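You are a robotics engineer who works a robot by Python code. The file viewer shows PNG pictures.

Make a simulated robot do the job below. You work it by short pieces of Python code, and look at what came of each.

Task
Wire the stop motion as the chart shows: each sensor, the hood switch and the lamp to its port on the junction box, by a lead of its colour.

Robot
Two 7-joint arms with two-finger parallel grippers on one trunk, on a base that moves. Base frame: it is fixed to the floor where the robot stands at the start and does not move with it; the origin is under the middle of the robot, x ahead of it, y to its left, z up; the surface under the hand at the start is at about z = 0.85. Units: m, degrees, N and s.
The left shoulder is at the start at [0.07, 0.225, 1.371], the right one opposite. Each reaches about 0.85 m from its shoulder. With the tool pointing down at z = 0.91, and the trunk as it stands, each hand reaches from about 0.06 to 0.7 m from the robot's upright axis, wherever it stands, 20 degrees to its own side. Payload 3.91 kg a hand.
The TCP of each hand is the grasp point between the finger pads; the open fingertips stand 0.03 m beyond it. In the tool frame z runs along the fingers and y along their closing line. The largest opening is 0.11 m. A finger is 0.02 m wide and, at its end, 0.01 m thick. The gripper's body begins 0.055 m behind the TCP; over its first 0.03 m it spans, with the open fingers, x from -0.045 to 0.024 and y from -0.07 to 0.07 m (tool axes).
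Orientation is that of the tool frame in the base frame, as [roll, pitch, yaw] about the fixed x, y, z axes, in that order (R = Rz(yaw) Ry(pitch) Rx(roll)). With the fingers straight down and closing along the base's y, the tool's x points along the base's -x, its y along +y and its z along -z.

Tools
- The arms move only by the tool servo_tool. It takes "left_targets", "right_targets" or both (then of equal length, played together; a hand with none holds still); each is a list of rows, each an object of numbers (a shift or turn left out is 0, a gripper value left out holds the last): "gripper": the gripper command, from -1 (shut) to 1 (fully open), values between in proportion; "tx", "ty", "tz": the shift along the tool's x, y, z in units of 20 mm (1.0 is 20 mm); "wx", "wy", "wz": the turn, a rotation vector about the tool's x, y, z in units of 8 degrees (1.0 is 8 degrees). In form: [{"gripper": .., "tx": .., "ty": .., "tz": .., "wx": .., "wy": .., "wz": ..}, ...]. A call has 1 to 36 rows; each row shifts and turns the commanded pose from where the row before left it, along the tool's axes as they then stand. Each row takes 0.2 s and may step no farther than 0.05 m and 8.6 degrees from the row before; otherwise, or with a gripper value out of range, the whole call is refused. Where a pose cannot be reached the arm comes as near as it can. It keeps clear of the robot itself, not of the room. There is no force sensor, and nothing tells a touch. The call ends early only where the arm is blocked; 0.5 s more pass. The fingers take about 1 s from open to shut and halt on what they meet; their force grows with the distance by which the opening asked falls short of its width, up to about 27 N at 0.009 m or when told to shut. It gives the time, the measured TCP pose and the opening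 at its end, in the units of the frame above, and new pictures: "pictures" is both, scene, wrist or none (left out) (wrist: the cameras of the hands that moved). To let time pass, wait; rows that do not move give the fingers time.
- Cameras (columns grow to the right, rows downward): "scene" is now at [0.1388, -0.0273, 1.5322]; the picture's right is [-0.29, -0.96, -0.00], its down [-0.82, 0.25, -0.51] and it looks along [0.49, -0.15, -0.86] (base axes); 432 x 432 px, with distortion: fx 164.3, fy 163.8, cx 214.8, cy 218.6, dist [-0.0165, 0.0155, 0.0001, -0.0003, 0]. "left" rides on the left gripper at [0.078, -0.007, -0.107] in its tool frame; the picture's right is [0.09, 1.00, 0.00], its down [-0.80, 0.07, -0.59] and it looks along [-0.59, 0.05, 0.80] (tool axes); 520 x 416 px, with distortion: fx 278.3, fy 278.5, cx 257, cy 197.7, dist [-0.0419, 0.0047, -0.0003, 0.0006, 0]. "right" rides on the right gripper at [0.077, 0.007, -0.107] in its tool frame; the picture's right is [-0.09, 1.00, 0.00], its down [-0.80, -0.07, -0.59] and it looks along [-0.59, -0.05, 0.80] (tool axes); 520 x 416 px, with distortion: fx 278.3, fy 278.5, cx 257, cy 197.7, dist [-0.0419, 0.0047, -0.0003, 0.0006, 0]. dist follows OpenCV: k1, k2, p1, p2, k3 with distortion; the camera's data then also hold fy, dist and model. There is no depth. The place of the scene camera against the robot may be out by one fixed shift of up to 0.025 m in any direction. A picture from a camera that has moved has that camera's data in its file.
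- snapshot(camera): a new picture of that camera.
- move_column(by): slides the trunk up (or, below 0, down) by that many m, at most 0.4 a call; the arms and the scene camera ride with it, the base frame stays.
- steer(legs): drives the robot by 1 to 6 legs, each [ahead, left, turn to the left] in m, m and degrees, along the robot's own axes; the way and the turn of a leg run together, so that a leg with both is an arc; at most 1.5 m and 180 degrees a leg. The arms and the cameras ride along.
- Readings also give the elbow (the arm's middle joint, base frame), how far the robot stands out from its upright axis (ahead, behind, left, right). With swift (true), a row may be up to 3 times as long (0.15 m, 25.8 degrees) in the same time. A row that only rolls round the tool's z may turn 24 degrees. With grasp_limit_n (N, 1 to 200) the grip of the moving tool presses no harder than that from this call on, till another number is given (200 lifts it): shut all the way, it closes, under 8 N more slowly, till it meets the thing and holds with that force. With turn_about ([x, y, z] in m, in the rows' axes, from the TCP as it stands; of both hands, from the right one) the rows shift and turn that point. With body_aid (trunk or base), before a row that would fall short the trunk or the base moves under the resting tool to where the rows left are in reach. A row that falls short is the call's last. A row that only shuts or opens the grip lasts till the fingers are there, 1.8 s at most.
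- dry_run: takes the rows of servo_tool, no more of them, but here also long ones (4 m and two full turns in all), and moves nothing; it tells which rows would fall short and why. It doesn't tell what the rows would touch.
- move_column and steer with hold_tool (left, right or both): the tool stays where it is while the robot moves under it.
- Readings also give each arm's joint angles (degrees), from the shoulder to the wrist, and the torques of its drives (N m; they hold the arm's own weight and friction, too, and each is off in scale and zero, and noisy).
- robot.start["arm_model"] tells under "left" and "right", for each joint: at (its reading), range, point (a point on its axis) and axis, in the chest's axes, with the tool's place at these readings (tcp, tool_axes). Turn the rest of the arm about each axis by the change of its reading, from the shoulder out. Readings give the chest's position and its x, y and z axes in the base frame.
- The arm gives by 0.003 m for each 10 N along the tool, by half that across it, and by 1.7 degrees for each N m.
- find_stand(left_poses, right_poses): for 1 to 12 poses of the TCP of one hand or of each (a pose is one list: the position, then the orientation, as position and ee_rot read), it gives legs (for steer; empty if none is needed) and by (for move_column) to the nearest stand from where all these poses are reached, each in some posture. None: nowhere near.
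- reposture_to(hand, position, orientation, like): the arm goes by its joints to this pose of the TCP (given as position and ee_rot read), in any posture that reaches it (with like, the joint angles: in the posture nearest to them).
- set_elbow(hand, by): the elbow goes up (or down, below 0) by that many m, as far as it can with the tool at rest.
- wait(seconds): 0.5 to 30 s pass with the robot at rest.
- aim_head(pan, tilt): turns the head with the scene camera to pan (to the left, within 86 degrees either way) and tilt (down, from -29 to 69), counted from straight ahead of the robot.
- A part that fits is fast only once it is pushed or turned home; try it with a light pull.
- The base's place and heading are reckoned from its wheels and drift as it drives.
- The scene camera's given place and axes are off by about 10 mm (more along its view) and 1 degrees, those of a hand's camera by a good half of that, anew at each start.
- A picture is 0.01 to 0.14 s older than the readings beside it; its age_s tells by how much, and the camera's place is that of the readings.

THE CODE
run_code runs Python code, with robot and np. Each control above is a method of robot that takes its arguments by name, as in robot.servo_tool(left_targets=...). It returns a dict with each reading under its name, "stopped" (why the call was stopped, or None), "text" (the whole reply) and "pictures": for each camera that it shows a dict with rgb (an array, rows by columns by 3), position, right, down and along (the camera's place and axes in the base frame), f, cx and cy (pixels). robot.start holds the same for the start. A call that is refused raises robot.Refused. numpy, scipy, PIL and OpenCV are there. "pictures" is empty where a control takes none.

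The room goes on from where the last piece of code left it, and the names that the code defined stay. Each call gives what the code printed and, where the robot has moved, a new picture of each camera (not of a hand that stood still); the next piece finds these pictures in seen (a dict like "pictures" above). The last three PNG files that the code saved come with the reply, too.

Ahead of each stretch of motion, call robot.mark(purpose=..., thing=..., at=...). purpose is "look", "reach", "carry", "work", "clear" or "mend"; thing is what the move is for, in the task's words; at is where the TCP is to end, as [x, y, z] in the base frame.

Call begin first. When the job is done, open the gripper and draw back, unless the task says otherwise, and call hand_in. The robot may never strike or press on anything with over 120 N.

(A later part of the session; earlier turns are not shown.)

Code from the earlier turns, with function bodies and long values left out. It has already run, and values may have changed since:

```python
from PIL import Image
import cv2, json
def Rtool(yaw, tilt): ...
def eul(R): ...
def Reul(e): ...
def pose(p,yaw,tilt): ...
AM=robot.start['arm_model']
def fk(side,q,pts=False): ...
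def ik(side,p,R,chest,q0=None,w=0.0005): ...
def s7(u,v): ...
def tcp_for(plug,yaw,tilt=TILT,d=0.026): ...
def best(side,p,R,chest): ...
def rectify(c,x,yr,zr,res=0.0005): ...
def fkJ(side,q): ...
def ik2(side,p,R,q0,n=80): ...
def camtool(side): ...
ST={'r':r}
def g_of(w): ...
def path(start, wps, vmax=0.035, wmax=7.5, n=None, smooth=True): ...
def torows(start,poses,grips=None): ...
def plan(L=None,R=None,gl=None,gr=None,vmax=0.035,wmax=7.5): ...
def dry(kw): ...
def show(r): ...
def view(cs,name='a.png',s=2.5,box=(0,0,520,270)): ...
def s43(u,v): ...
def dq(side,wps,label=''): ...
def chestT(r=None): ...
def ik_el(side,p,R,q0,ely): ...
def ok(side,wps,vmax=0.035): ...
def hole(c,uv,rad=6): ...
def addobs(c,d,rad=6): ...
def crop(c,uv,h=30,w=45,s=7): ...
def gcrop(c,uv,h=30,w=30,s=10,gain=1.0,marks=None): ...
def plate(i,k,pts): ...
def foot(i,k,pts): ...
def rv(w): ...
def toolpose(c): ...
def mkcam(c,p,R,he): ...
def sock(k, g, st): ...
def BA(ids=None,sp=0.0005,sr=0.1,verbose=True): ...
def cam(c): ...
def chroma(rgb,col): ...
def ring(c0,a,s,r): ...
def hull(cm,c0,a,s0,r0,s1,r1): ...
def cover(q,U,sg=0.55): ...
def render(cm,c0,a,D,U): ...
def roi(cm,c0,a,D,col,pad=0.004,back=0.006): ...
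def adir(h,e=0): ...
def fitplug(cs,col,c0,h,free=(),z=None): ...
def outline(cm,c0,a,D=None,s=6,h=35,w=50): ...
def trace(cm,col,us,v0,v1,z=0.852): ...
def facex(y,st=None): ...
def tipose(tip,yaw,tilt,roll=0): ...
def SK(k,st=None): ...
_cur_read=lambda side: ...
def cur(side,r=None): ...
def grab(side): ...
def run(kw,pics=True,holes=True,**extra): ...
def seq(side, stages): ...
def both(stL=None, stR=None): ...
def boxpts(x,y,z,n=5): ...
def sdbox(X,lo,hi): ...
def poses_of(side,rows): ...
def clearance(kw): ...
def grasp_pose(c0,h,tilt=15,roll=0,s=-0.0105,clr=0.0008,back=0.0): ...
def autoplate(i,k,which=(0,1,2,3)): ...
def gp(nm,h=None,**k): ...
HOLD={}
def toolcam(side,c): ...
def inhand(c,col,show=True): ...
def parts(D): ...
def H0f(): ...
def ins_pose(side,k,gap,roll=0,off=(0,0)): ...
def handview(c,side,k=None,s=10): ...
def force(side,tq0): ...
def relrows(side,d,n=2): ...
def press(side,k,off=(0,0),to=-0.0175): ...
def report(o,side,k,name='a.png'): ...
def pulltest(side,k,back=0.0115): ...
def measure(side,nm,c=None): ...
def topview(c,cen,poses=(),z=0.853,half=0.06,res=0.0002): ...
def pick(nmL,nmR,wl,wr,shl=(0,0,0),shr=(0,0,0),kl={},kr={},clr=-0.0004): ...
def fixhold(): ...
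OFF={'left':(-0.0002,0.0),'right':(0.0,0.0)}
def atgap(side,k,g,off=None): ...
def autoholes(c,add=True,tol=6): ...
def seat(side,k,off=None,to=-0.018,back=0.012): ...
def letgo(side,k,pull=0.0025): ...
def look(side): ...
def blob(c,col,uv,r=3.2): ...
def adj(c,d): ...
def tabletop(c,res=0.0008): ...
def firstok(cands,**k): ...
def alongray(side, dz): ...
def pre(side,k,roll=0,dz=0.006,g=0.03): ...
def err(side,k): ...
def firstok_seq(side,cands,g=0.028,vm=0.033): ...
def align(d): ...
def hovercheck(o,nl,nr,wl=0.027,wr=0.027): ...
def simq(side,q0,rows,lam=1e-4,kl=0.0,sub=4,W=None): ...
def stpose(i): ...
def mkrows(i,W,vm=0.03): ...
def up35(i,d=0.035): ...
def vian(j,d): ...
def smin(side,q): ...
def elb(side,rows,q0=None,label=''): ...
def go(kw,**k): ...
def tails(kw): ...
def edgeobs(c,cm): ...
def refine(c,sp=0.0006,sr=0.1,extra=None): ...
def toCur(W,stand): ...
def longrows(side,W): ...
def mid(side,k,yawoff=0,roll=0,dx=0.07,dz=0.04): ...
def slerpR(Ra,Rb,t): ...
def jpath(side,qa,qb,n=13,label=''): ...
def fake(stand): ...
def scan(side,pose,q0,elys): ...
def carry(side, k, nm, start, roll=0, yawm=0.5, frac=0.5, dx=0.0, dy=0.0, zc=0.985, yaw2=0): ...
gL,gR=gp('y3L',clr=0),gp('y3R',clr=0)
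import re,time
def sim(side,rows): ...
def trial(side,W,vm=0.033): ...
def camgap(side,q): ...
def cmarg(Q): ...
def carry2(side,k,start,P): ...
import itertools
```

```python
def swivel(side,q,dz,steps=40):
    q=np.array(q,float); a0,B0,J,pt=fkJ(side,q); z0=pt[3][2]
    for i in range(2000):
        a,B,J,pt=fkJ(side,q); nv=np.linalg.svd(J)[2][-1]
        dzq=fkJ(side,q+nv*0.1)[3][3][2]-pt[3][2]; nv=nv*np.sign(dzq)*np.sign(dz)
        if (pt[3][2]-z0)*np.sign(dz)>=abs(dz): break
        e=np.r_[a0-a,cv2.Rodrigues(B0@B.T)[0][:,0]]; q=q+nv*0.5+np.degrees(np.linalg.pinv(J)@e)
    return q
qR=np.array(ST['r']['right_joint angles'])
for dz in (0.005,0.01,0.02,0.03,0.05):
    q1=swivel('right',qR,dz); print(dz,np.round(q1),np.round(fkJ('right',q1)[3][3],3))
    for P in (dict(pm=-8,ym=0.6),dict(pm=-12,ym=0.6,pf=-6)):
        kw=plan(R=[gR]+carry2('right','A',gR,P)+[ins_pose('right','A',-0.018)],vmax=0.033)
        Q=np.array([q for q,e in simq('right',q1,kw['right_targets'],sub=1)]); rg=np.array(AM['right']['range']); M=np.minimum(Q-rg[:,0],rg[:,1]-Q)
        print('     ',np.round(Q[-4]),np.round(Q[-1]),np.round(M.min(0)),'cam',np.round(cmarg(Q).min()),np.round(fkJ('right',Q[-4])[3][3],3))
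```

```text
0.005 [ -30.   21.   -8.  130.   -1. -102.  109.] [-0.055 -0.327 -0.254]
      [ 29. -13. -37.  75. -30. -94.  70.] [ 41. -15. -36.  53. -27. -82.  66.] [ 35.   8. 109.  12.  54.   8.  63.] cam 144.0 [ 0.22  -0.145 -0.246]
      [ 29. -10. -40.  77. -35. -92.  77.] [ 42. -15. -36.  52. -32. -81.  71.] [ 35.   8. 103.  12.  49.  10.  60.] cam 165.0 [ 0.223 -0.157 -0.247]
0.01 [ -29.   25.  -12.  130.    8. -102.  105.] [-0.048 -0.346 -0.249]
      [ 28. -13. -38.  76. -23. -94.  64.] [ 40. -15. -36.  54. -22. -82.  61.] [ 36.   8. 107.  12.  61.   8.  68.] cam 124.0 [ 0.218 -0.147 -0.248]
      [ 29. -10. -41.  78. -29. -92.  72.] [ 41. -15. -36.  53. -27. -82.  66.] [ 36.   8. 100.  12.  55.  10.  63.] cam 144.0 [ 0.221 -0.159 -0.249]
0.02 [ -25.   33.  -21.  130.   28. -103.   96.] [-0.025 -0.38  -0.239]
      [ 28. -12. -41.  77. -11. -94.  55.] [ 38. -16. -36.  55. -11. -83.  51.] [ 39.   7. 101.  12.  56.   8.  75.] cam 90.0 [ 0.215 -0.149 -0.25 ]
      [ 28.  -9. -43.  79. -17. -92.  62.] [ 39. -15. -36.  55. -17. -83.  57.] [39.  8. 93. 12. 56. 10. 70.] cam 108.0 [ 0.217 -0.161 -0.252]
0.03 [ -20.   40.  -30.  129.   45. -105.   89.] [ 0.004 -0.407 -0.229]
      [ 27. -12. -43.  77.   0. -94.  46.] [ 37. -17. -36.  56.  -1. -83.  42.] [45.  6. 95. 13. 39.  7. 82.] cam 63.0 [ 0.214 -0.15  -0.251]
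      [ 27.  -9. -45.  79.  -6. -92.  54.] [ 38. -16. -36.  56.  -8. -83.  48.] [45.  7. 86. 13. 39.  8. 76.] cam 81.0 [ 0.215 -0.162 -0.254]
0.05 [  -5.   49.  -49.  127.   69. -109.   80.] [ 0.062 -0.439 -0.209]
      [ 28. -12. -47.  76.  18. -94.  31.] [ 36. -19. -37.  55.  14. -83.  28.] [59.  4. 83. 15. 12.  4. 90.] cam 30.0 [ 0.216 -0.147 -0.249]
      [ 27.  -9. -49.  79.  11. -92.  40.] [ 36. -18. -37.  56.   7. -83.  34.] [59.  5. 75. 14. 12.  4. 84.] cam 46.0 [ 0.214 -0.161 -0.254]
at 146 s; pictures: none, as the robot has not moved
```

```python
rng=np.random.default_rng(1); res=[]; t0=time.time()
for i in range(70):
    P=dict(roll=int(rng.choice([-8,-4,0,0,4,8,12])),pm=int(rng.integers(-12,5)),rm=int(rng.integers(-10,11)),ym=float(rng.choice([0.4,0.5,0.6,0.7])),yaw2=int(rng.choice([-20,-10,0,10])),pf=int(rng.integers(-10,6)),roll2=int(rng.integers(-8,9)),dx=float(rng.choice([0,0.03,0.06])))
    kw,t,(Q,E,C,M)=trial('right',[gR]+carry2('right','A',gR,P)+[ins_pose('right','A',-0.018,P.get('roll',0))])
    bad=[int(x) for x in re.findall(r'\d+',t.split('(')[0])] if 'every' not in t else []
    res.append((P,bad,t,Q,C))
print(time.time()-t0)
for P,bad,t,Q,C in sorted(res,key=lambda r:len(r[1]))[:28]:
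    j=bad[0]-1 if bad else len(Q)-4
    print(list(P.values()),len(Q),bad,'body' if 'body' in t.split(';')[0] else '',np.round(Q[j]).astype(int),np.round(C[j],2),np.round(Q[-1]).astype(int),int(Q[:,5].min()))
```

```text
39.022098541259766
[12, -10, -2, 0.5, 10, -7, 0, 0.0] 20 []  [ 23  -9 -30  82 -45 -82  74] [ 0.2  -0.17 -0.26] [ 36 -12 -28  60 -38 -74  72] -104
[12, -9, 1, 0.7, -10, -7, 0, 0.0] 21 []  [ 25  -7 -35  82 -41 -83  86] [ 0.21 -0.17 -0.26] [ 37 -11 -29  59 -41 -73  76] -104
[8, 1, 10, 0.7, 10, -8, -8, 0.03] 22 []  [ 26  -9 -37  79 -34 -87  69] [ 0.21 -0.16 -0.26] [ 36 -13 -30  59 -30 -78  66] -104
[12, -4, -5, 0.7, 10, -6, 7, 0.06] 22 []  [ 19 -12 -26  83 -35 -82  62] [ 0.18 -0.15 -0.27] [ 33 -13 -27  62 -29 -76  62] -104
[8, -7, 3, 0.7, 10, -9, 8, 0.06] 22 []  [ 22  -9 -31  82 -37 -82  68] [ 0.19 -0.17 -0.26] [ 37 -13 -30  59 -31 -78  67] -104
[4, -9, 9, 0.5, 10, -7, -7, 0.06] 21 []  [ 29 -10 -38  76 -39 -89  75] [ 0.22 -0.16 -0.25] [ 40 -13 -33  55 -34 -79  72] -104
[12, -2, 3, 0.5, -10, -4, 4, 0.03] 19 []  [ 22  -8 -33  84 -36 -83  80] [ 0.19 -0.17 -0.27] [ 36 -12 -28  60 -36 -75  70] -105
[0, -6, 10, 0.5, 10, -8, -2, 0.0] 20 []  [ 30 -10 -40  77 -39 -90  76] [ 0.23 -0.16 -0.25] [ 42 -15 -36  52 -33 -81  72] -104
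[0, 1, 6, 0.5, 0, -9, 7, 0.06] 20 []  [ 27  -8 -40  80 -36 -88  78] [ 0.22 -0.17 -0.25] [ 42 -15 -36  52 -32 -81  71] -106
[4, -10, -10, 0.7, 10, -8, 3, 0.03] 22 []  [ 27  -9 -35  79 -43 -86  77] [ 0.21 -0.17 -0.25] [ 41 -13 -34  54 -36 -78  74] -105
[8, -10, 4, 0.6, 10, -6, -1, 0.0] 21 []  [ 25 -10 -33  81 -41 -86  72] [ 0.2  -0.16 -0.26] [ 38 -13 -31  58 -34 -77  70] -104
[4, 2, 6, 0.4, -10, -9, 0, 0.06] 21 []  [ 29  -9 -40  77 -36 -89  84] [ 0.22 -0.16 -0.25] [ 41 -13 -34  54 -36 -78  74] -111
[8, 0, 5, 0.5, 10, -8, -6, 0.03] 21 []  [ 26  -9 -36  79 -38 -86  72] [ 0.21 -0.16 -0.26] [ 37 -13 -30  58 -33 -77  69] -107
[12, 3, -10, 0.6, 10, -9, -6, 0.0] 21 []  [ 24  -8 -33  81 -40 -83  73] [ 0.2  -0.17 -0.26] [ 35 -12 -28  60 -36 -75  70] -113
[-8, 1, -5, 0.5, 10, -2, 6, 0.0] 20 [9]  [  12   23  -50  118   14 -114   79] [ 0.14 -0.33 -0.27] [ 43 -19 -42  48  -4 -86  48] -114
[0, -4, 5, 0.7, -20, -8, 5, 0.06] 21 [18, 19] body [ 32 -11 -40  72 -37 -90  85] [ 0.23 -0.15 -0.24] [ 43 -14 -36  51 -36 -80  75] -105
[8, -7, -1, 0.7, -20, -6, -6, 0.03] 21 [18, 19] body [ 30 -10 -36  74 -40 -87  86] [ 0.23 -0.16 -0.25] [ 39 -12 -32  56 -40 -76  76] -107
[0, 2, 10, 0.5, -10, -7, 3, 0.03] 20 [17, 18] body [ 30 -10 -41  76 -34 -91  82] [ 0.23 -0.16 -0.25] [ 42 -15 -36  52 -33 -81  72] -108
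[0, -6, 0, 0.4, 0, -6, 1, 0.03] 21 [18, 19] body [ 30 -11 -39  76 -40 -91  81] [ 0.23 -0.16 -0.25] [ 43 -14 -36  51 -36 -80  75] -110
[0, -1, -7, 0.5, 10, 3, -3, 0.03] 20 [8, 9]  [   8   20  -41  117    4 -115   87] [ 0.12 -0.31 -0.28] [ 37 -17 -36  56  -4 -83  45] -114
[0, -8, -7, 0.5, 0, -5, 7, 0.03] 19 [16, 17] body [ 27 -10 -36  79 -41 -90  81] [ 0.22 -0.16 -0.25] [ 43 -14 -36  51 -36 -80  75] -109
[0, -11, -9, 0.5, 0, -7, -4, 0.0] 19 [16, 17] body [ 30 -10 -44  77 -24 -93  70] [ 0.23 -0.16 -0.25] [ 40 -15 -36  54 -23 -82  63] -114
[12, -9, -10, 0.7, 0, 2, 5, 0.03] 21 [16, 17] body [ 12 -11 -24  96 -37 -92  71] [ 0.15 -0.16 -0.28] [ 34 -13 -27  61 -32 -76  65] -104
[0, 0, 8, 0.5, 0, -7, -1, 0.06] 20 [17, 18] body [ 30 -10 -41  77 -35 -92  78] [ 0.23 -0.16 -0.25] [ 42 -15 -36  52 -32 -81  72] -108
[0, -6, 9, 0.7, -10, -10, -6, 0.03] 20 [17, 18] body [ 33 -11 -43  72 -37 -93  86] [ 0.24 -0.15 -0.24] [ 44 -14 -36  51 -37 -80  76] -105
[-8, -10, 3, 0.5, -20, -9, 7, 0.03] 21 [18, 19] body [ 36 -14 -42  64 -40 -94  89] [ 0.25 -0.14 -0.22] [ 49 -18 -41  41 -37 -82  79] -108
[-8, -1, -5, 0.4, 0, 2, 7, 0.0] 20 [7, 8, 9]  [  -3   18  -31  122   -9 -114  106] [ 0.07 -0.31 -0.29] [ 44 -18 -41  47 -17 -85  59] -114
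[12, 2, -4, 0.4, 10, 3, -1, 0.0] 21 [16, 17, 20] body [ 15 -12 -29  93 -14 -97  48] [ 0.16 -0.15 -0.28] [ 30 -16 -26  64 -13 -78  45] -114
at 146 s; pictures: scene
```

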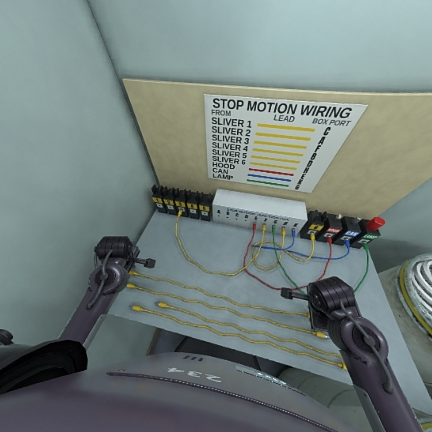

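```python
PR=dict(roll=6,pm=-7,rm=4,ym=0.6,yaw2=10,pf=-8,dx=0.03); PLf=dict(yaw2=15,pf=-8,pm=-5)
kw=plan(L=[gL]+carry2('left','2',gL,PLf)+[ins_pose('left','2',-0.018)],R=[gR]+carry2('right','A',gR,PR)+[ins_pose('right','A',-0.018,6)],vmax=0.033)
t=robot.dry_run(**kw)['text']; print(t)
if 'every' in t:
    robot.mark(purpose='reach',thing='both plugs of the yellow lead for sensor 2 and port A',at=[float(v) for v in gL[0]])
    o=pick('y3L','y3R',None,None,clr=0.0); print(HOLD); fixhold()
```

```text
every row is in reach
  left elbow y: max 0.166 end 0.156
  clear left {}
  clear right {}
  hands 0.356
DRY every row is in reach
t 148.4 stopped None
  left [0.4133, 0.2368, 0.8826] [-179.9, 15.0, -91.0] w 0.0131 q [-30.0, 13.1, 8.8, 121.6, 19.7, -92.2, 67.9] el [0.0565, 0.1535, 1.0648]
  right [0.4016, -0.4059, 0.882] [-179.8, 15.3, 92.2] w 0.013 q [-31.2, 19.1, -5.1, 126.6, -12.2, -96.2, 114.3] el [0.0556, -0.4627, 1.0738]
  pic left 86
  est left [0.4136 0.237  0.883 ] tip [0.4137 0.2448 0.854 ]
  pic right 87
  est right [ 0.4014 -0.4062  0.8821] tip [ 0.4016 -0.4141  0.8531]
aim [0.4137 0.2368 0.8818] [ 0.4021 -0.4056  0.8818]
left boundary in tool [-0.0104  0.0006  0.0297] axis [-0.966   0.015   0.2582] dh 0.85 rms 0.109 free z 0.859061999400616
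right boundary in tool [-0.0095 -0.0007  0.0286] axis [-0.9644 -0.0214  0.2635] dh -1.29 rms 0.124 free z 0.8606421551715394
{'left': (array([-0.0104,  0.0006,  0.0297]), array([-0.966 ,  0.015 ,  0.2582])), 'right': (array([-0.0095, -0.0007,  0.0286]), array([-0.9644, -0.0214,  0.2635]))}
at 148 s; pictures: scene, right, left, a.png, b.png
```

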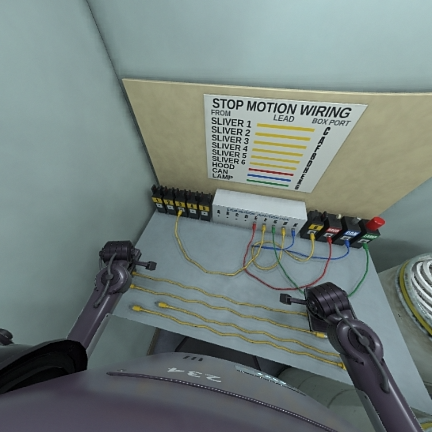

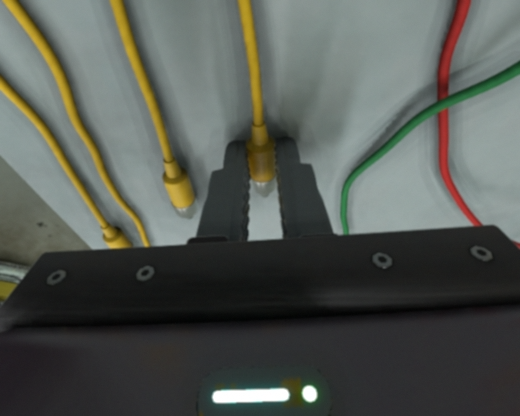

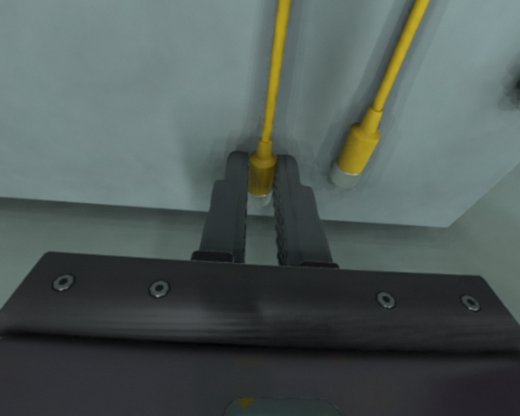

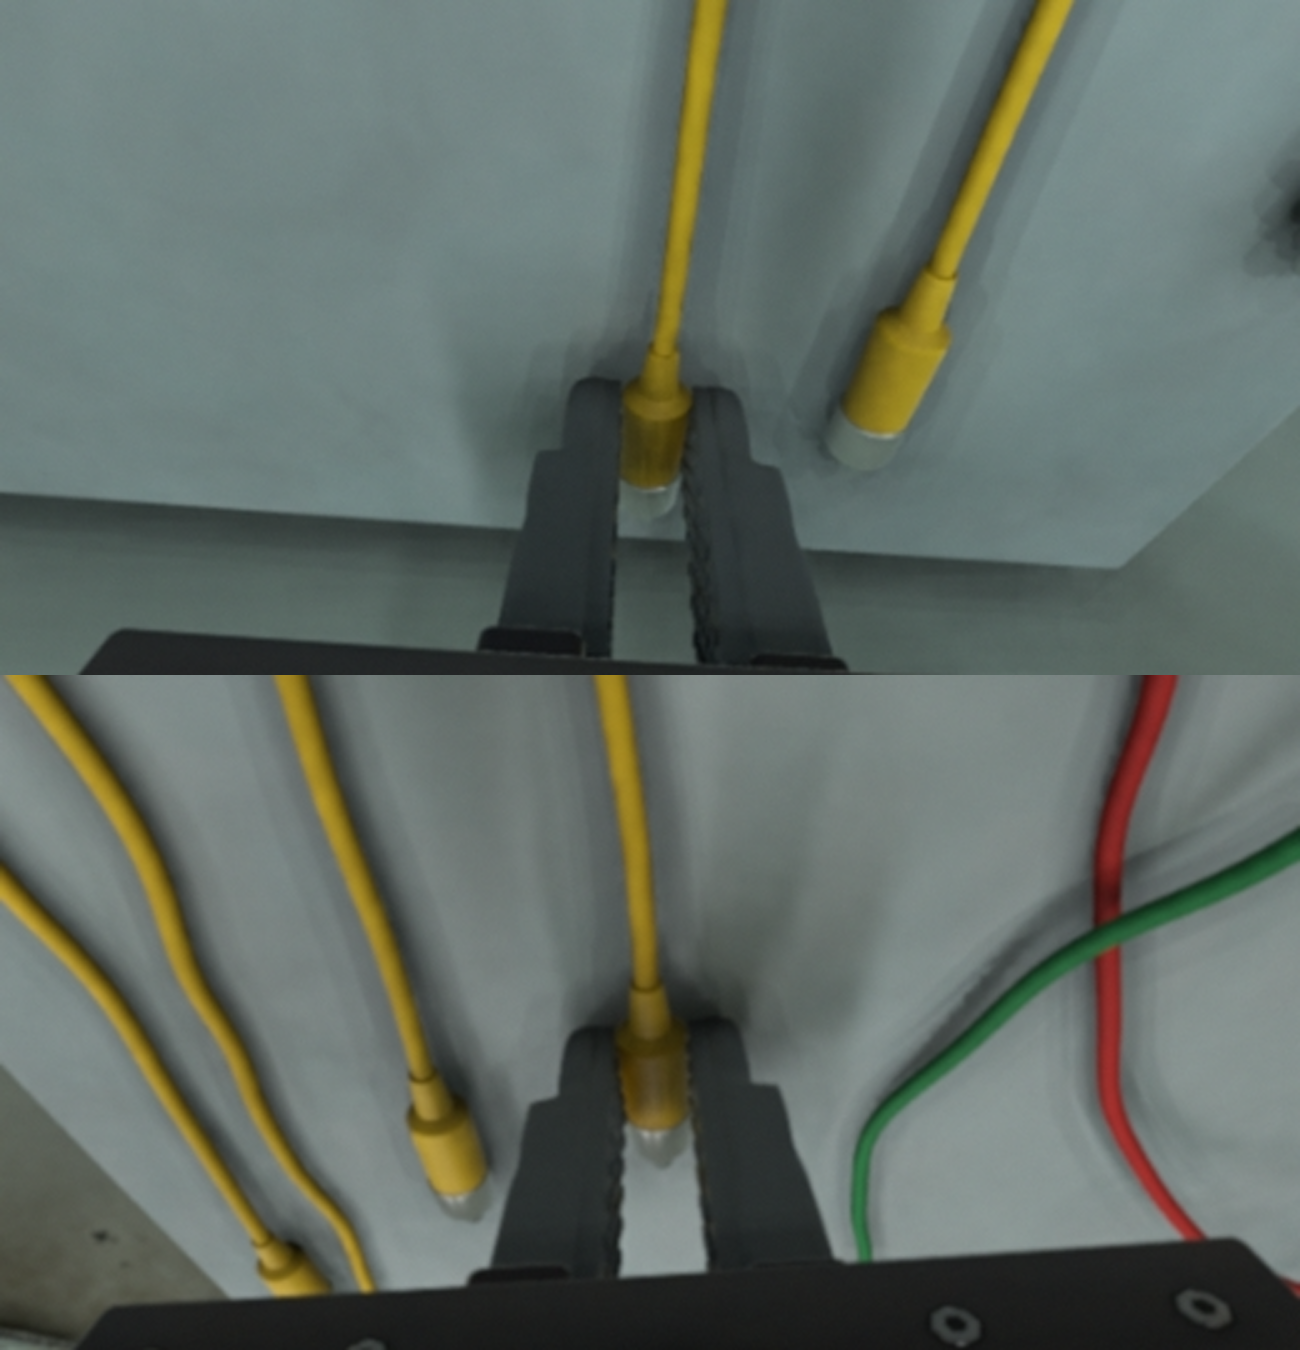

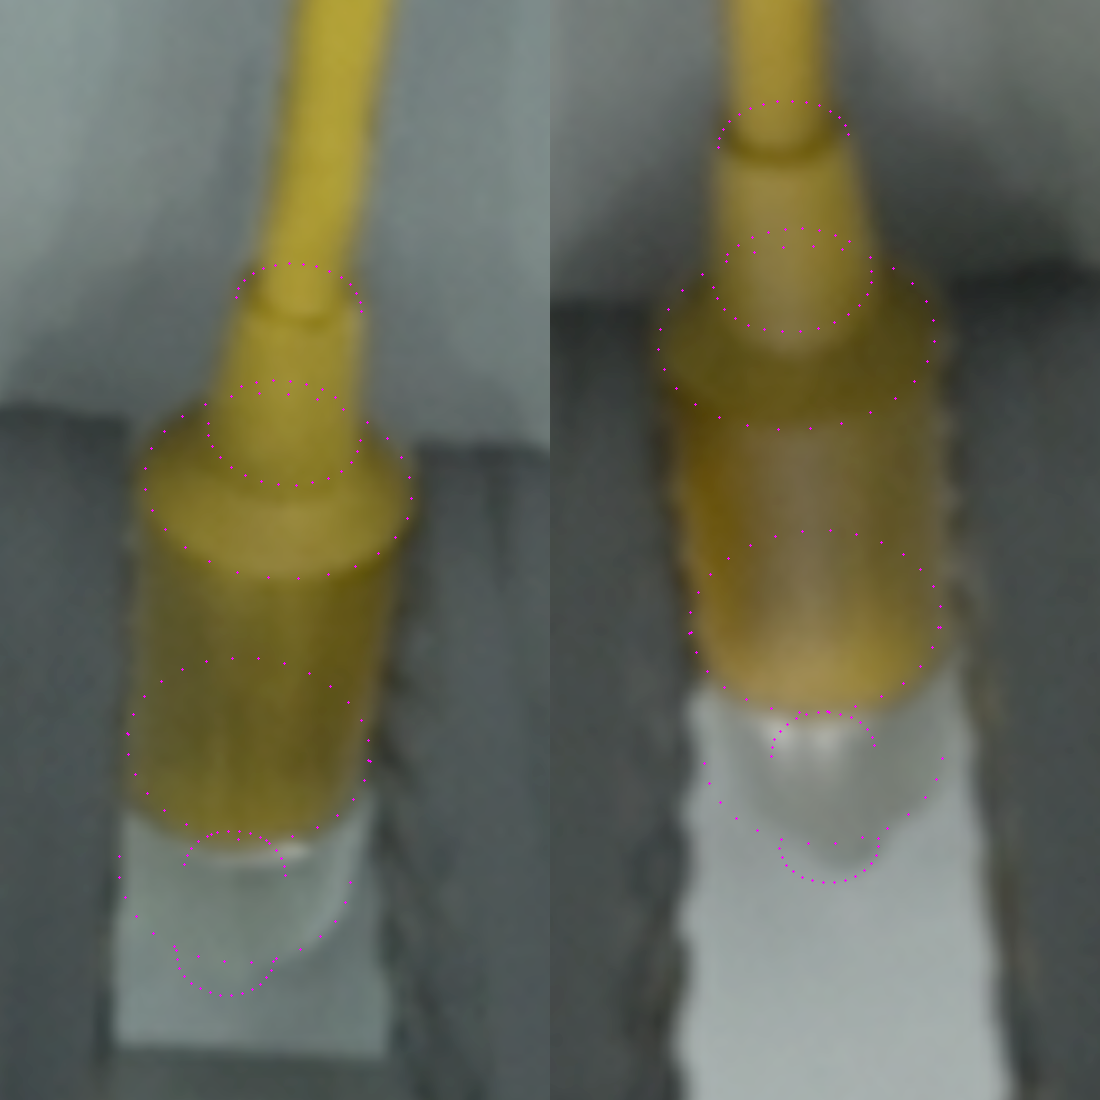

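```python
def mkcarry(kl,kr,PLf,PR,vm=0.03):
    WL=carry2('left',kl,cur('left'),PLf);WR=carry2('right',kr,cur('right'),PR)
    kw=both([(WL[:3],vm,None),(WL[3:],0.018,None)],[(WR[:3],vm,None),(WR[3:],0.018,None)]) if False else plan(L=WL,R=WR,vmax=vm)
    full=plan(L=WL+[ins_pose('left',kl,-0.018,PLf.get('roll',0))],R=WR+[ins_pose('right',kr,-0.018,PR.get('roll',0))],vmax=vm)
    t=robot.dry_run(**kw)['text'];t2=robot.dry_run(**full)['text']; print(len(kw['left_targets']),t[:200],'| full:',t2[:200])
    for s in('left','right'):
        Q,E,C,M=sim(s,kw[s+'_targets']); print('  ',s,'cam margin %.1f'%cmarg(Q).min(),'joint margins',np.round(M.min(0)),'elbow y max %.3f'%E[:,1].max(),'end',np.round(Q[-1]))
    tails(kw); return kw,('every' in t and 'every' in t2),WL,WR
kw,good,WL,WR=mkcarry('2','A',PLf,PR)
if good:
    robot.mark(purpose='carry',thing='yellow lead to sensor 2 and port A',at=[float(v) for v in WL[-1][0]])
    o=go(kw)
    if o: Image.fromarray(np.hstack([handview(o['left'],'left','2'),handview(o['right'],'right','A')])).save('b.png')
```

```text
20 every row is in reach | full: every row is in reach
   left cam margin 2.8 joint margins [ 36.  21. 126.  16.  64.  14. 101.] elbow y max 0.177 end [ 16.  -0.  20.  90. -15. -92.  -6.]
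   right cam margin 167.2 joint margins [ 36.  11. 110.  12.  42.  11.  59.] elbow y max -0.293 end [ 33. -12. -33.  66. -35. -82.  73.]
  tails 0.612 [0.606 0.594 0.569 0.545 0.522 0.5   0.477 0.455 0.433 0.411 0.386 0.359 0.332 0.306 0.28  0.256 0.234 0.233 0.231 0.23 ]
  left elbow y: max 0.177 end 0.090
  clear left {}
  clear right {}
  hands 0.121
DRY every row is in reach
t 153.9 stopped None
  left [0.6732, 0.1911, 0.9361] [-179.8, 14.9, 179.0] w 0.0132 q [15.9, -0.5, 19.6, 90.8, -15.0, -91.5, -5.7] el [0.2851, 0.0893, 1.0429]
  right [0.6645, -0.0406, 0.9386] [173.5, 15.4, 177.8] w 0.013 q [33.0, -10.9, -33.6, 67.0, -41.5, -81.6, 78.8] el [0.3588, -0.299, 1.088]
  pic left 88
    88 4 [ 81.87 202.23] d [-0.89 -0.24]
    88 1 [338.61 220.49] d [-0.85  0.05]
   refine 88 [-0.27  0.54 -0.01] [-0.02 -0.01  0.03] holes 2 edges 86 rms 0.53
  est left [0.673  0.1916 0.9353] tip [0.6807 0.1914 0.9063]
  pic right 89
    89 A [262.67 204.12] d [0.82 0.77]
    89 C [140.53 222.09] d [0.21 0.75]
    89 D [ 79.91 230.98] d [-0.29  0.78]
    89 5 [359.62 189.76] d [0.85 0.85]
    89 4 [438.04 178.09] d [0.79 0.93]
   refine 89 [-0.09 -0.53 -0.74] [0.04 0.01 0.22] holes 5 edges 68 rms 0.36
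  est right [ 0.6644 -0.0404  0.938 ] tip [ 0.6725 -0.0373  0.9093]
   left 2 gap 9.7 mm lateral 0.23 vertical -0.33 axis [ 0.08 -0.05]
   right A gap 14.7 mm lateral 1.45 vertical 3.75 axis [0.81 0.26]
at 154 s; pictures: scene, right, left, a.png, b.png
```

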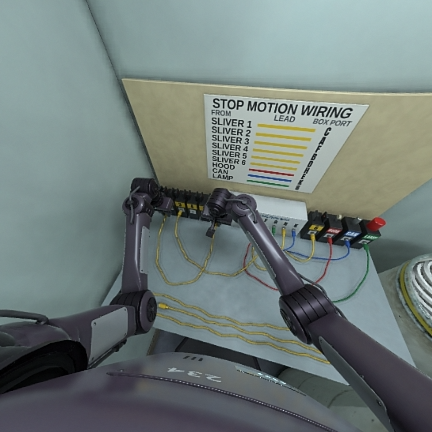

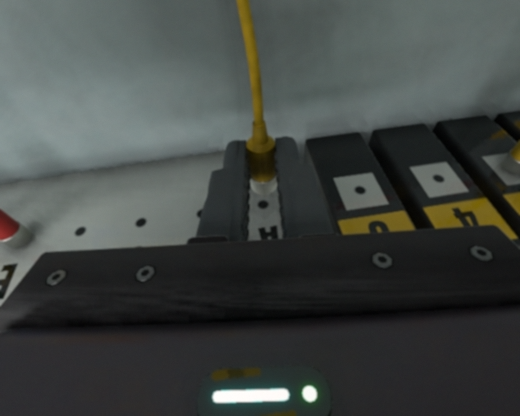

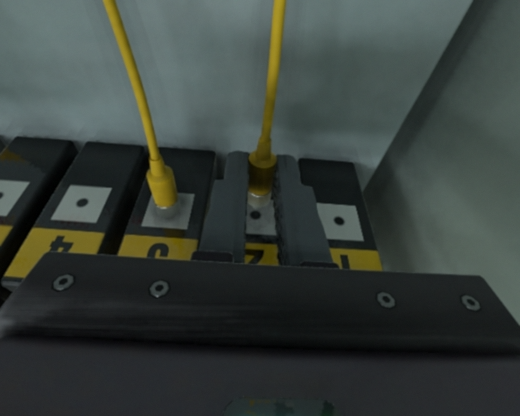

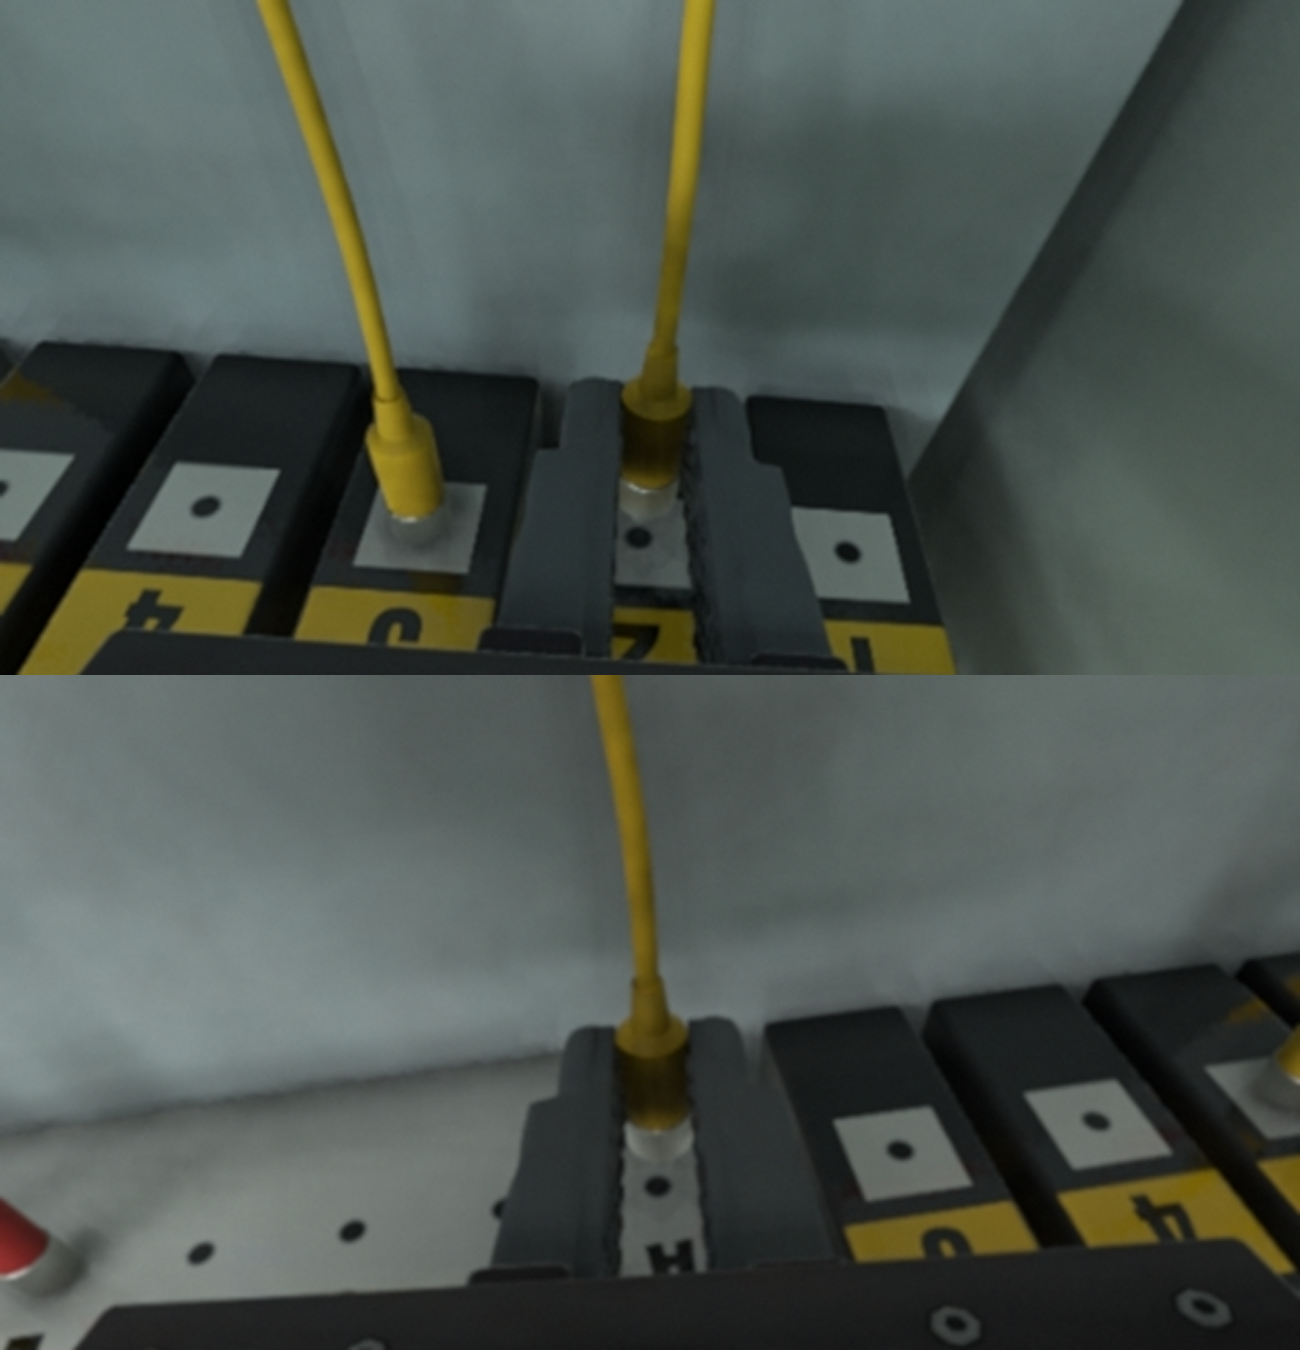

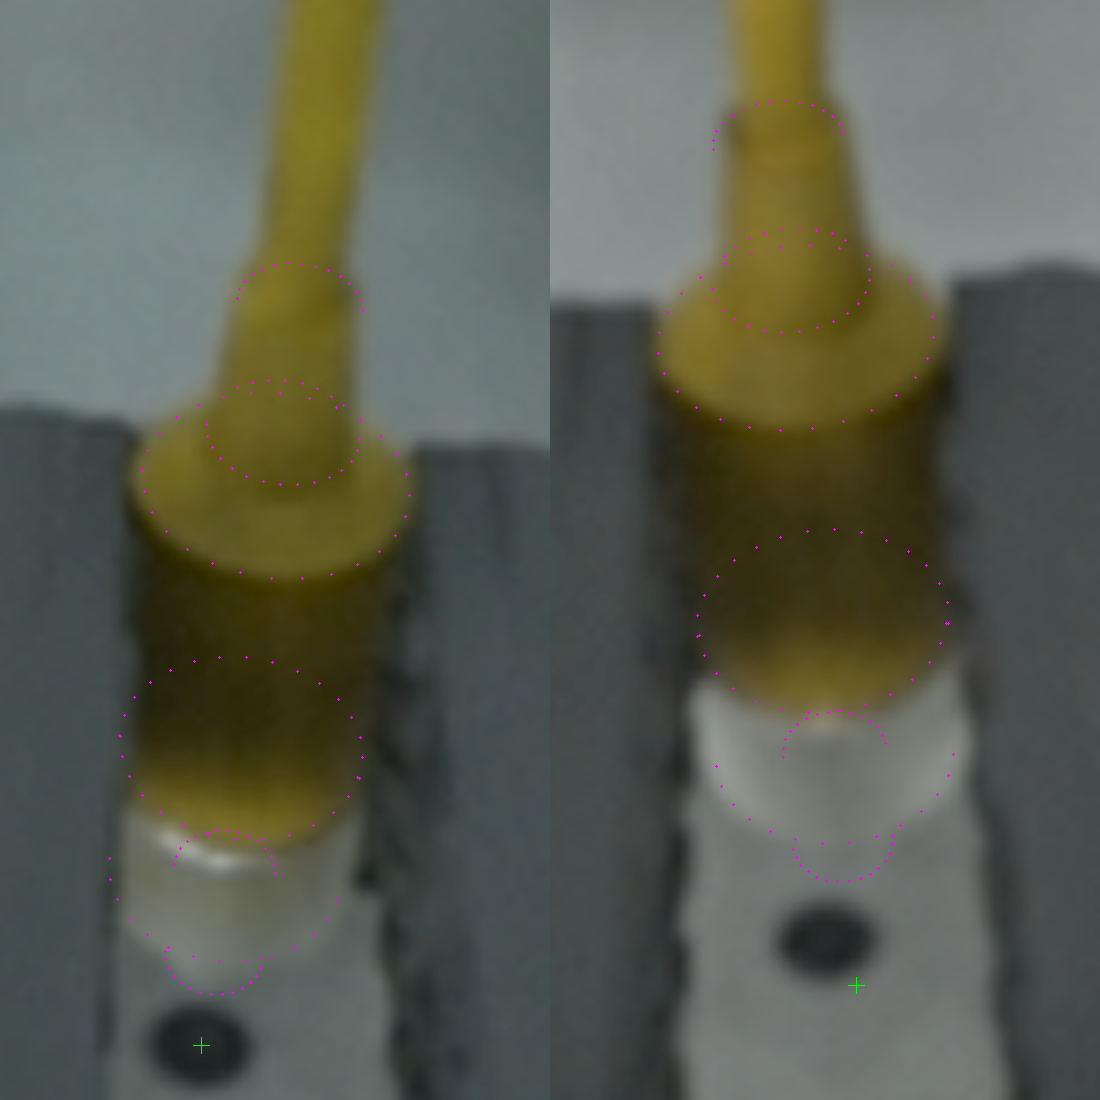

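```python
print(OFF)
robot.mark(purpose='carry',thing='yellow lead plugs up to the holes of sensor 2 and port A',at=[float(v) for v in atgap('right','A',0.003)[0]])
o=align({'left':'2','right':'A'})
```

```text
{'left': (-0.0002, 0.0), 'right': (0.0, 0.0)}
t 154.8 stopped None
  left [0.679, 0.1917, 0.936] [-179.8, 14.9, 179.0] w 0.0132 q [17.0, -0.1, 19.4, 89.4, -14.9, -91.3, -5.6] el [0.2907, 0.0916, 1.0475]
  right [0.6748, -0.0411, 0.9336] [173.5, 15.3, 177.8] w 0.013 q [35.0, -10.9, -33.8, 63.7, -40.4, -79.7, 77.8] el [0.3692, -0.2986, 1.0982]
  pic left 90
    90 4 [ 76.36 194.39] d [-2.87 -0.47]
    90 1 [339.76 213.24] d [-1.74 -0.11]
   refine 90 [ 0.32  1.31 -0.36] [-0.02  0.01  0.06] holes 2 edges 77 rms 0.51
  est left [0.6796 0.1926 0.9362] tip [0.6873 0.1924 0.9073]
  pic right 91
    91 C [133.37 216.33] d [-0.5  -0.67]
    91 D [ 68.83 225.72] d [-1.07 -0.7 ]
    91 5 [367.28 181.85] d [ 0.74 -0.76]
    91 4 [450.51 169.63] d [ 0.92 -0.67]
   refine 91 [ 0.8  -0.22 -0.2 ] [ 0.01 -0.01  0.13] holes 4 edges 63 rms 0.37
  est right [ 0.6763 -0.0413  0.9343] tip [ 0.6843 -0.0382  0.9056]
   left 2 gap 3.1 mm lateral 1.37 vertical 0.69 axis [0.12 0.01]
   right A gap 2.8 mm lateral 0.57 vertical -0.04 axis [0.75 0.19]
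at 155 s; pictures: scene, right, left, b.png
```

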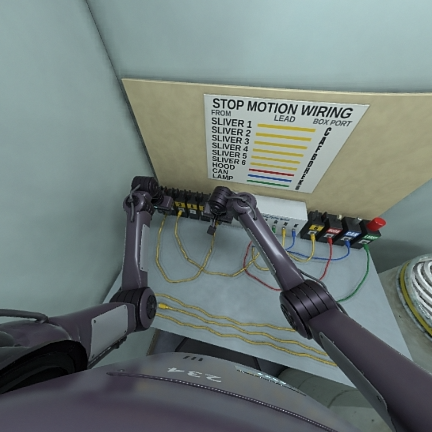

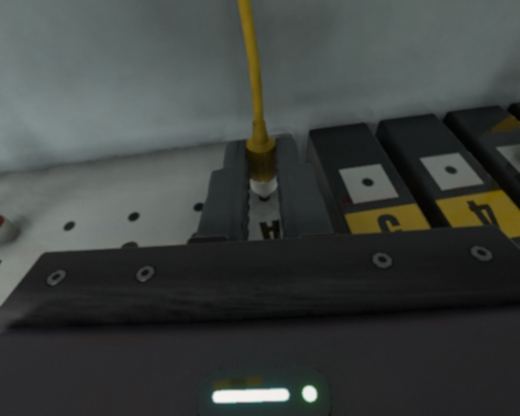

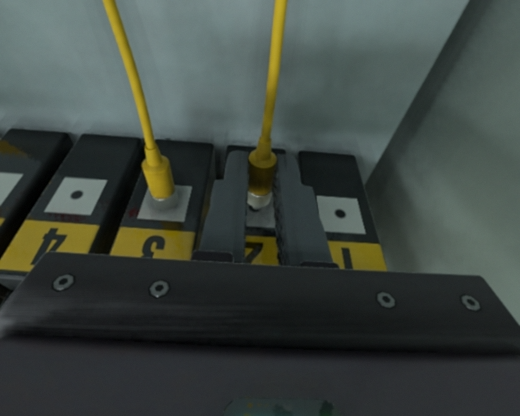

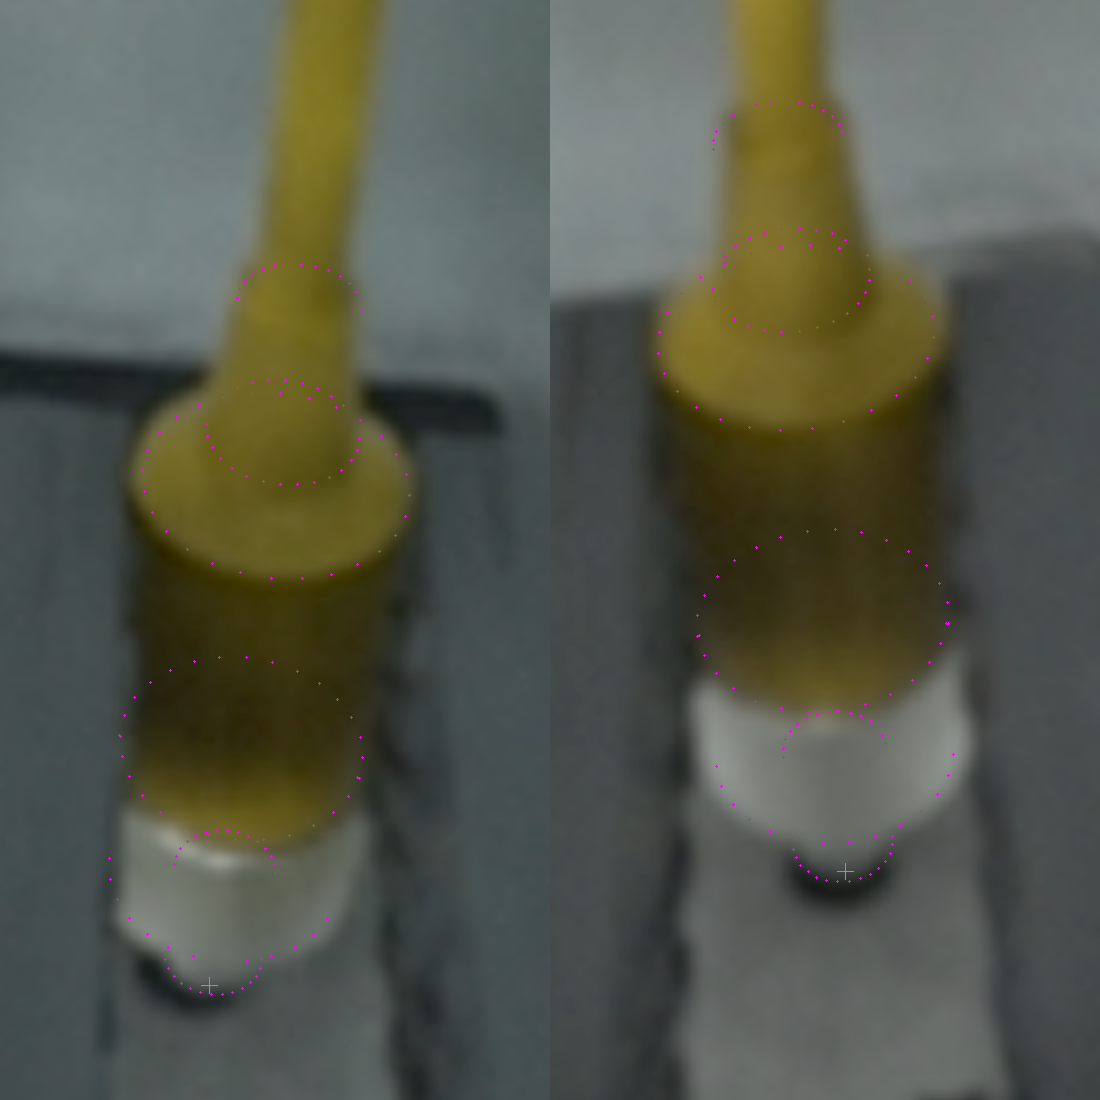

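```python
robot.mark(purpose='work',thing='yellow lead plug into port A: press home and pull lightly',at=[float(v) for v in atgap('right','A',-0.009)[0]])
o=seat('right','A',back=0.013)
```

```text
DRY every row is in reach
t 157.3 stopped None
  left [0.6808, 0.1917, 0.9355] [-179.8, 14.9, 179.1] w 0.0131 q [17.0, -0.1, 19.4, 89.5, -14.9, -91.3, -5.6] el [0.2914, 0.0897, 1.0424]
  right [0.6862, -0.0412, 0.9338] [173.6, 15.6, 177.5] w 0.013 q [36.7, -11.3, -33.8, 61.3, -39.1, -78.6, 76.8] el [0.3752, -0.2959, 1.1045]
  pic right 92
    92 B [194.84 195.31] d [ 0.54 -1.28]
    92 C [126.06 205.59] d [-0.18 -1.32]
    92 D [ 58.45 215.84] d [-0.9  -1.25]
    92 5 [372.94 168.66] d [ 1.51 -1.29]
    92 4 [460.79 155.65] d [ 1.7  -1.23]
   refine 92 [ 1.08 -0.62 -0.15] [ 0.01 -0.01  0.16] holes 5 edges 57 rms 0.43
  est right [ 0.6877 -0.0417  0.934 ] tip [ 0.6959 -0.0387  0.9053]
   right A gap -8.7 mm lateral 0.05 vertical -0.28 axis [0.39 0.41]
   force [-3.8  1.2  0.7]
at 157 s; pictures: scene, right, a.png
```

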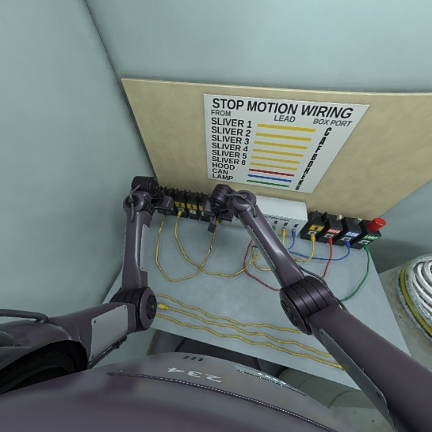

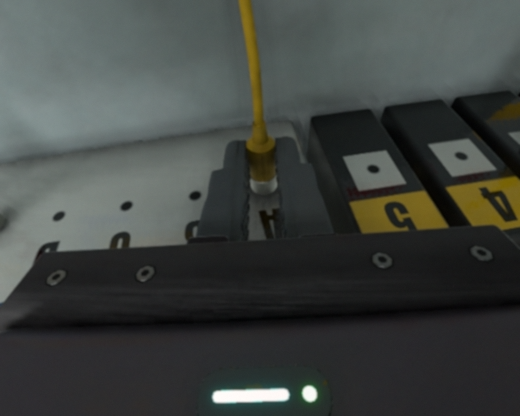

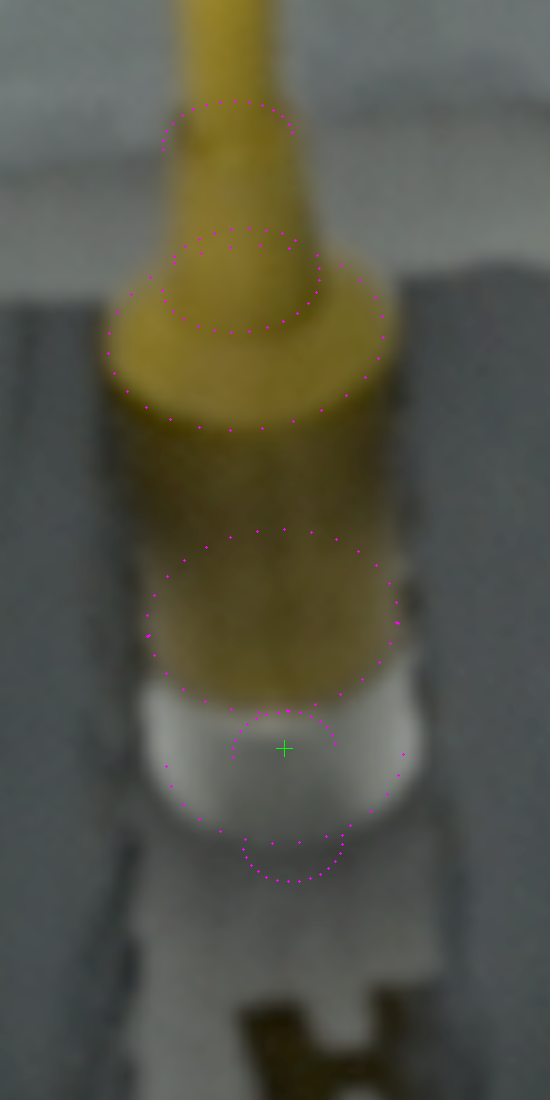

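```python
def retreat(side,w0,nm,P):
    d=np.radians; h=gp(nm,back=P.get('back',0.024),**P.get('k',{})); hh=(h[0]-h[1][:,2]*0.02,h[1])
    Rf=rv([0,0,d(P.get('yaw2',0))])@rv([d(P.get('roll2',0)),d(P.get('pf',0)),0])@w0[1]
    tip=w0[0]+0.03*w0[1][:,2]+[-P.get('fx',0.045),P.get('fy',0),P.get('fz',0.006)]; far=(tip-0.03*Rf[:,2],Rf)
    m=hh[0]+(far[0]-hh[0])*0.5+[P.get('dx',0),P.get('dy',0),0]; m[2]=P.get('zc',0.975)
    Rm=rv([d(P.get('rm',0)),d(P.get('pm',0)),0])@slerpR(h[1],far[1],P.get('ym',0.5))
    return [w0,far,(m,Rm),hh,h]
def tryret(side,w0,nm,P,g=0.027,vm=0.035):
    W=retreat(side,w0,nm,P); kw={side+'_targets':seq(side,[(None,0,g_of(g)),(W,vm,None)])}; t=robot.dry_run(**kw)['text']; Q,E,C,M=sim(side,kw[side+'_targets'])
    print(P,len(Q),t[:110],'| cam %.1f'%cmarg(Q).min(),np.round(M.min(0)).astype(int),'el y max %.3f'%E[:,1].max(),np.round(Q[-1]).astype(int),np.round(C[-1],2)); return kw,'every' in t,W
w0=letgo('right','A',0.003)
for P in [dict(pf=-5,pm=-5,ym=0.6,rm=4),dict(pf=-5,pm=-5,ym=0.6,yaw2=5,dx=0.02),dict(pf=-8,pm=-7,ym=0.6,rm=4,yaw2=10,dx=0.03)]:
    kw,good,W=tryret('right',w0,'y4R',P)
    if good: break
if good:
    robot.mark(purpose='reach',thing='next yellow lead (right plug), after letting go of the plug in port A',at=[float(v) for v in W[-1][0]])
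    o=go(kw)
    c=look('left'); print(np.round(err('left','2')*1000,2)); Image.fromarray(handview(c,'left','2')).save('b.png')
```

```text
{'pf': -5, 'pm': -5, 'ym': 0.6, 'rm': 4} 20 every row is in reach | cam 191.3 [ 23  11 111   5  40  14  51] el y max -0.289 [-43  16   2 136 -18 -96 121] [-0.11 -0.31 -0.22]
  clear right {('body', 'box'): (np.float64(0.0126), 0), ('body', 'fork'): (np.float64(0.0137), 0)}
  hands 0.124
DRY every row is in reach
t 162.3 stopped None
  left [0.6797, 0.1898, 0.9372] [-179.9, 14.9, 179.0] w 0.0131 q [17.4, 0.1, 19.2, 88.9, -14.8, -91.2, -5.5] el [0.2927, 0.0929, 1.0446]
  right [0.3556, -0.4186, 0.904] [-179.7, 15.0, 87.1] w 0.0271 q [-40.3, 7.8, 7.6, 134.9, -34.2, -97.3, 126.3] el [0.0075, -0.4117, 1.086]
  pic right 93
  est right [ 0.355  -0.4186  0.9048] tip [ 0.3544 -0.4263  0.8758]
    94 4 [ 78.57 194.43] d [-2.04  0.69]
    94 1 [342.11 213.11] d [-1.22  1.14]
   refine 94 [-0.27  0.86 -0.83] [-0.03  0.01  0.07] holes 2 edges 79 rms 0.32
[ 2.9  -0.16  0.73]
   left 2 gap 2.9 mm lateral -0.16 vertical 0.73 axis [ 0.13 -0.04]
at 162 s; pictures: scene, right, a.png, b.png
```

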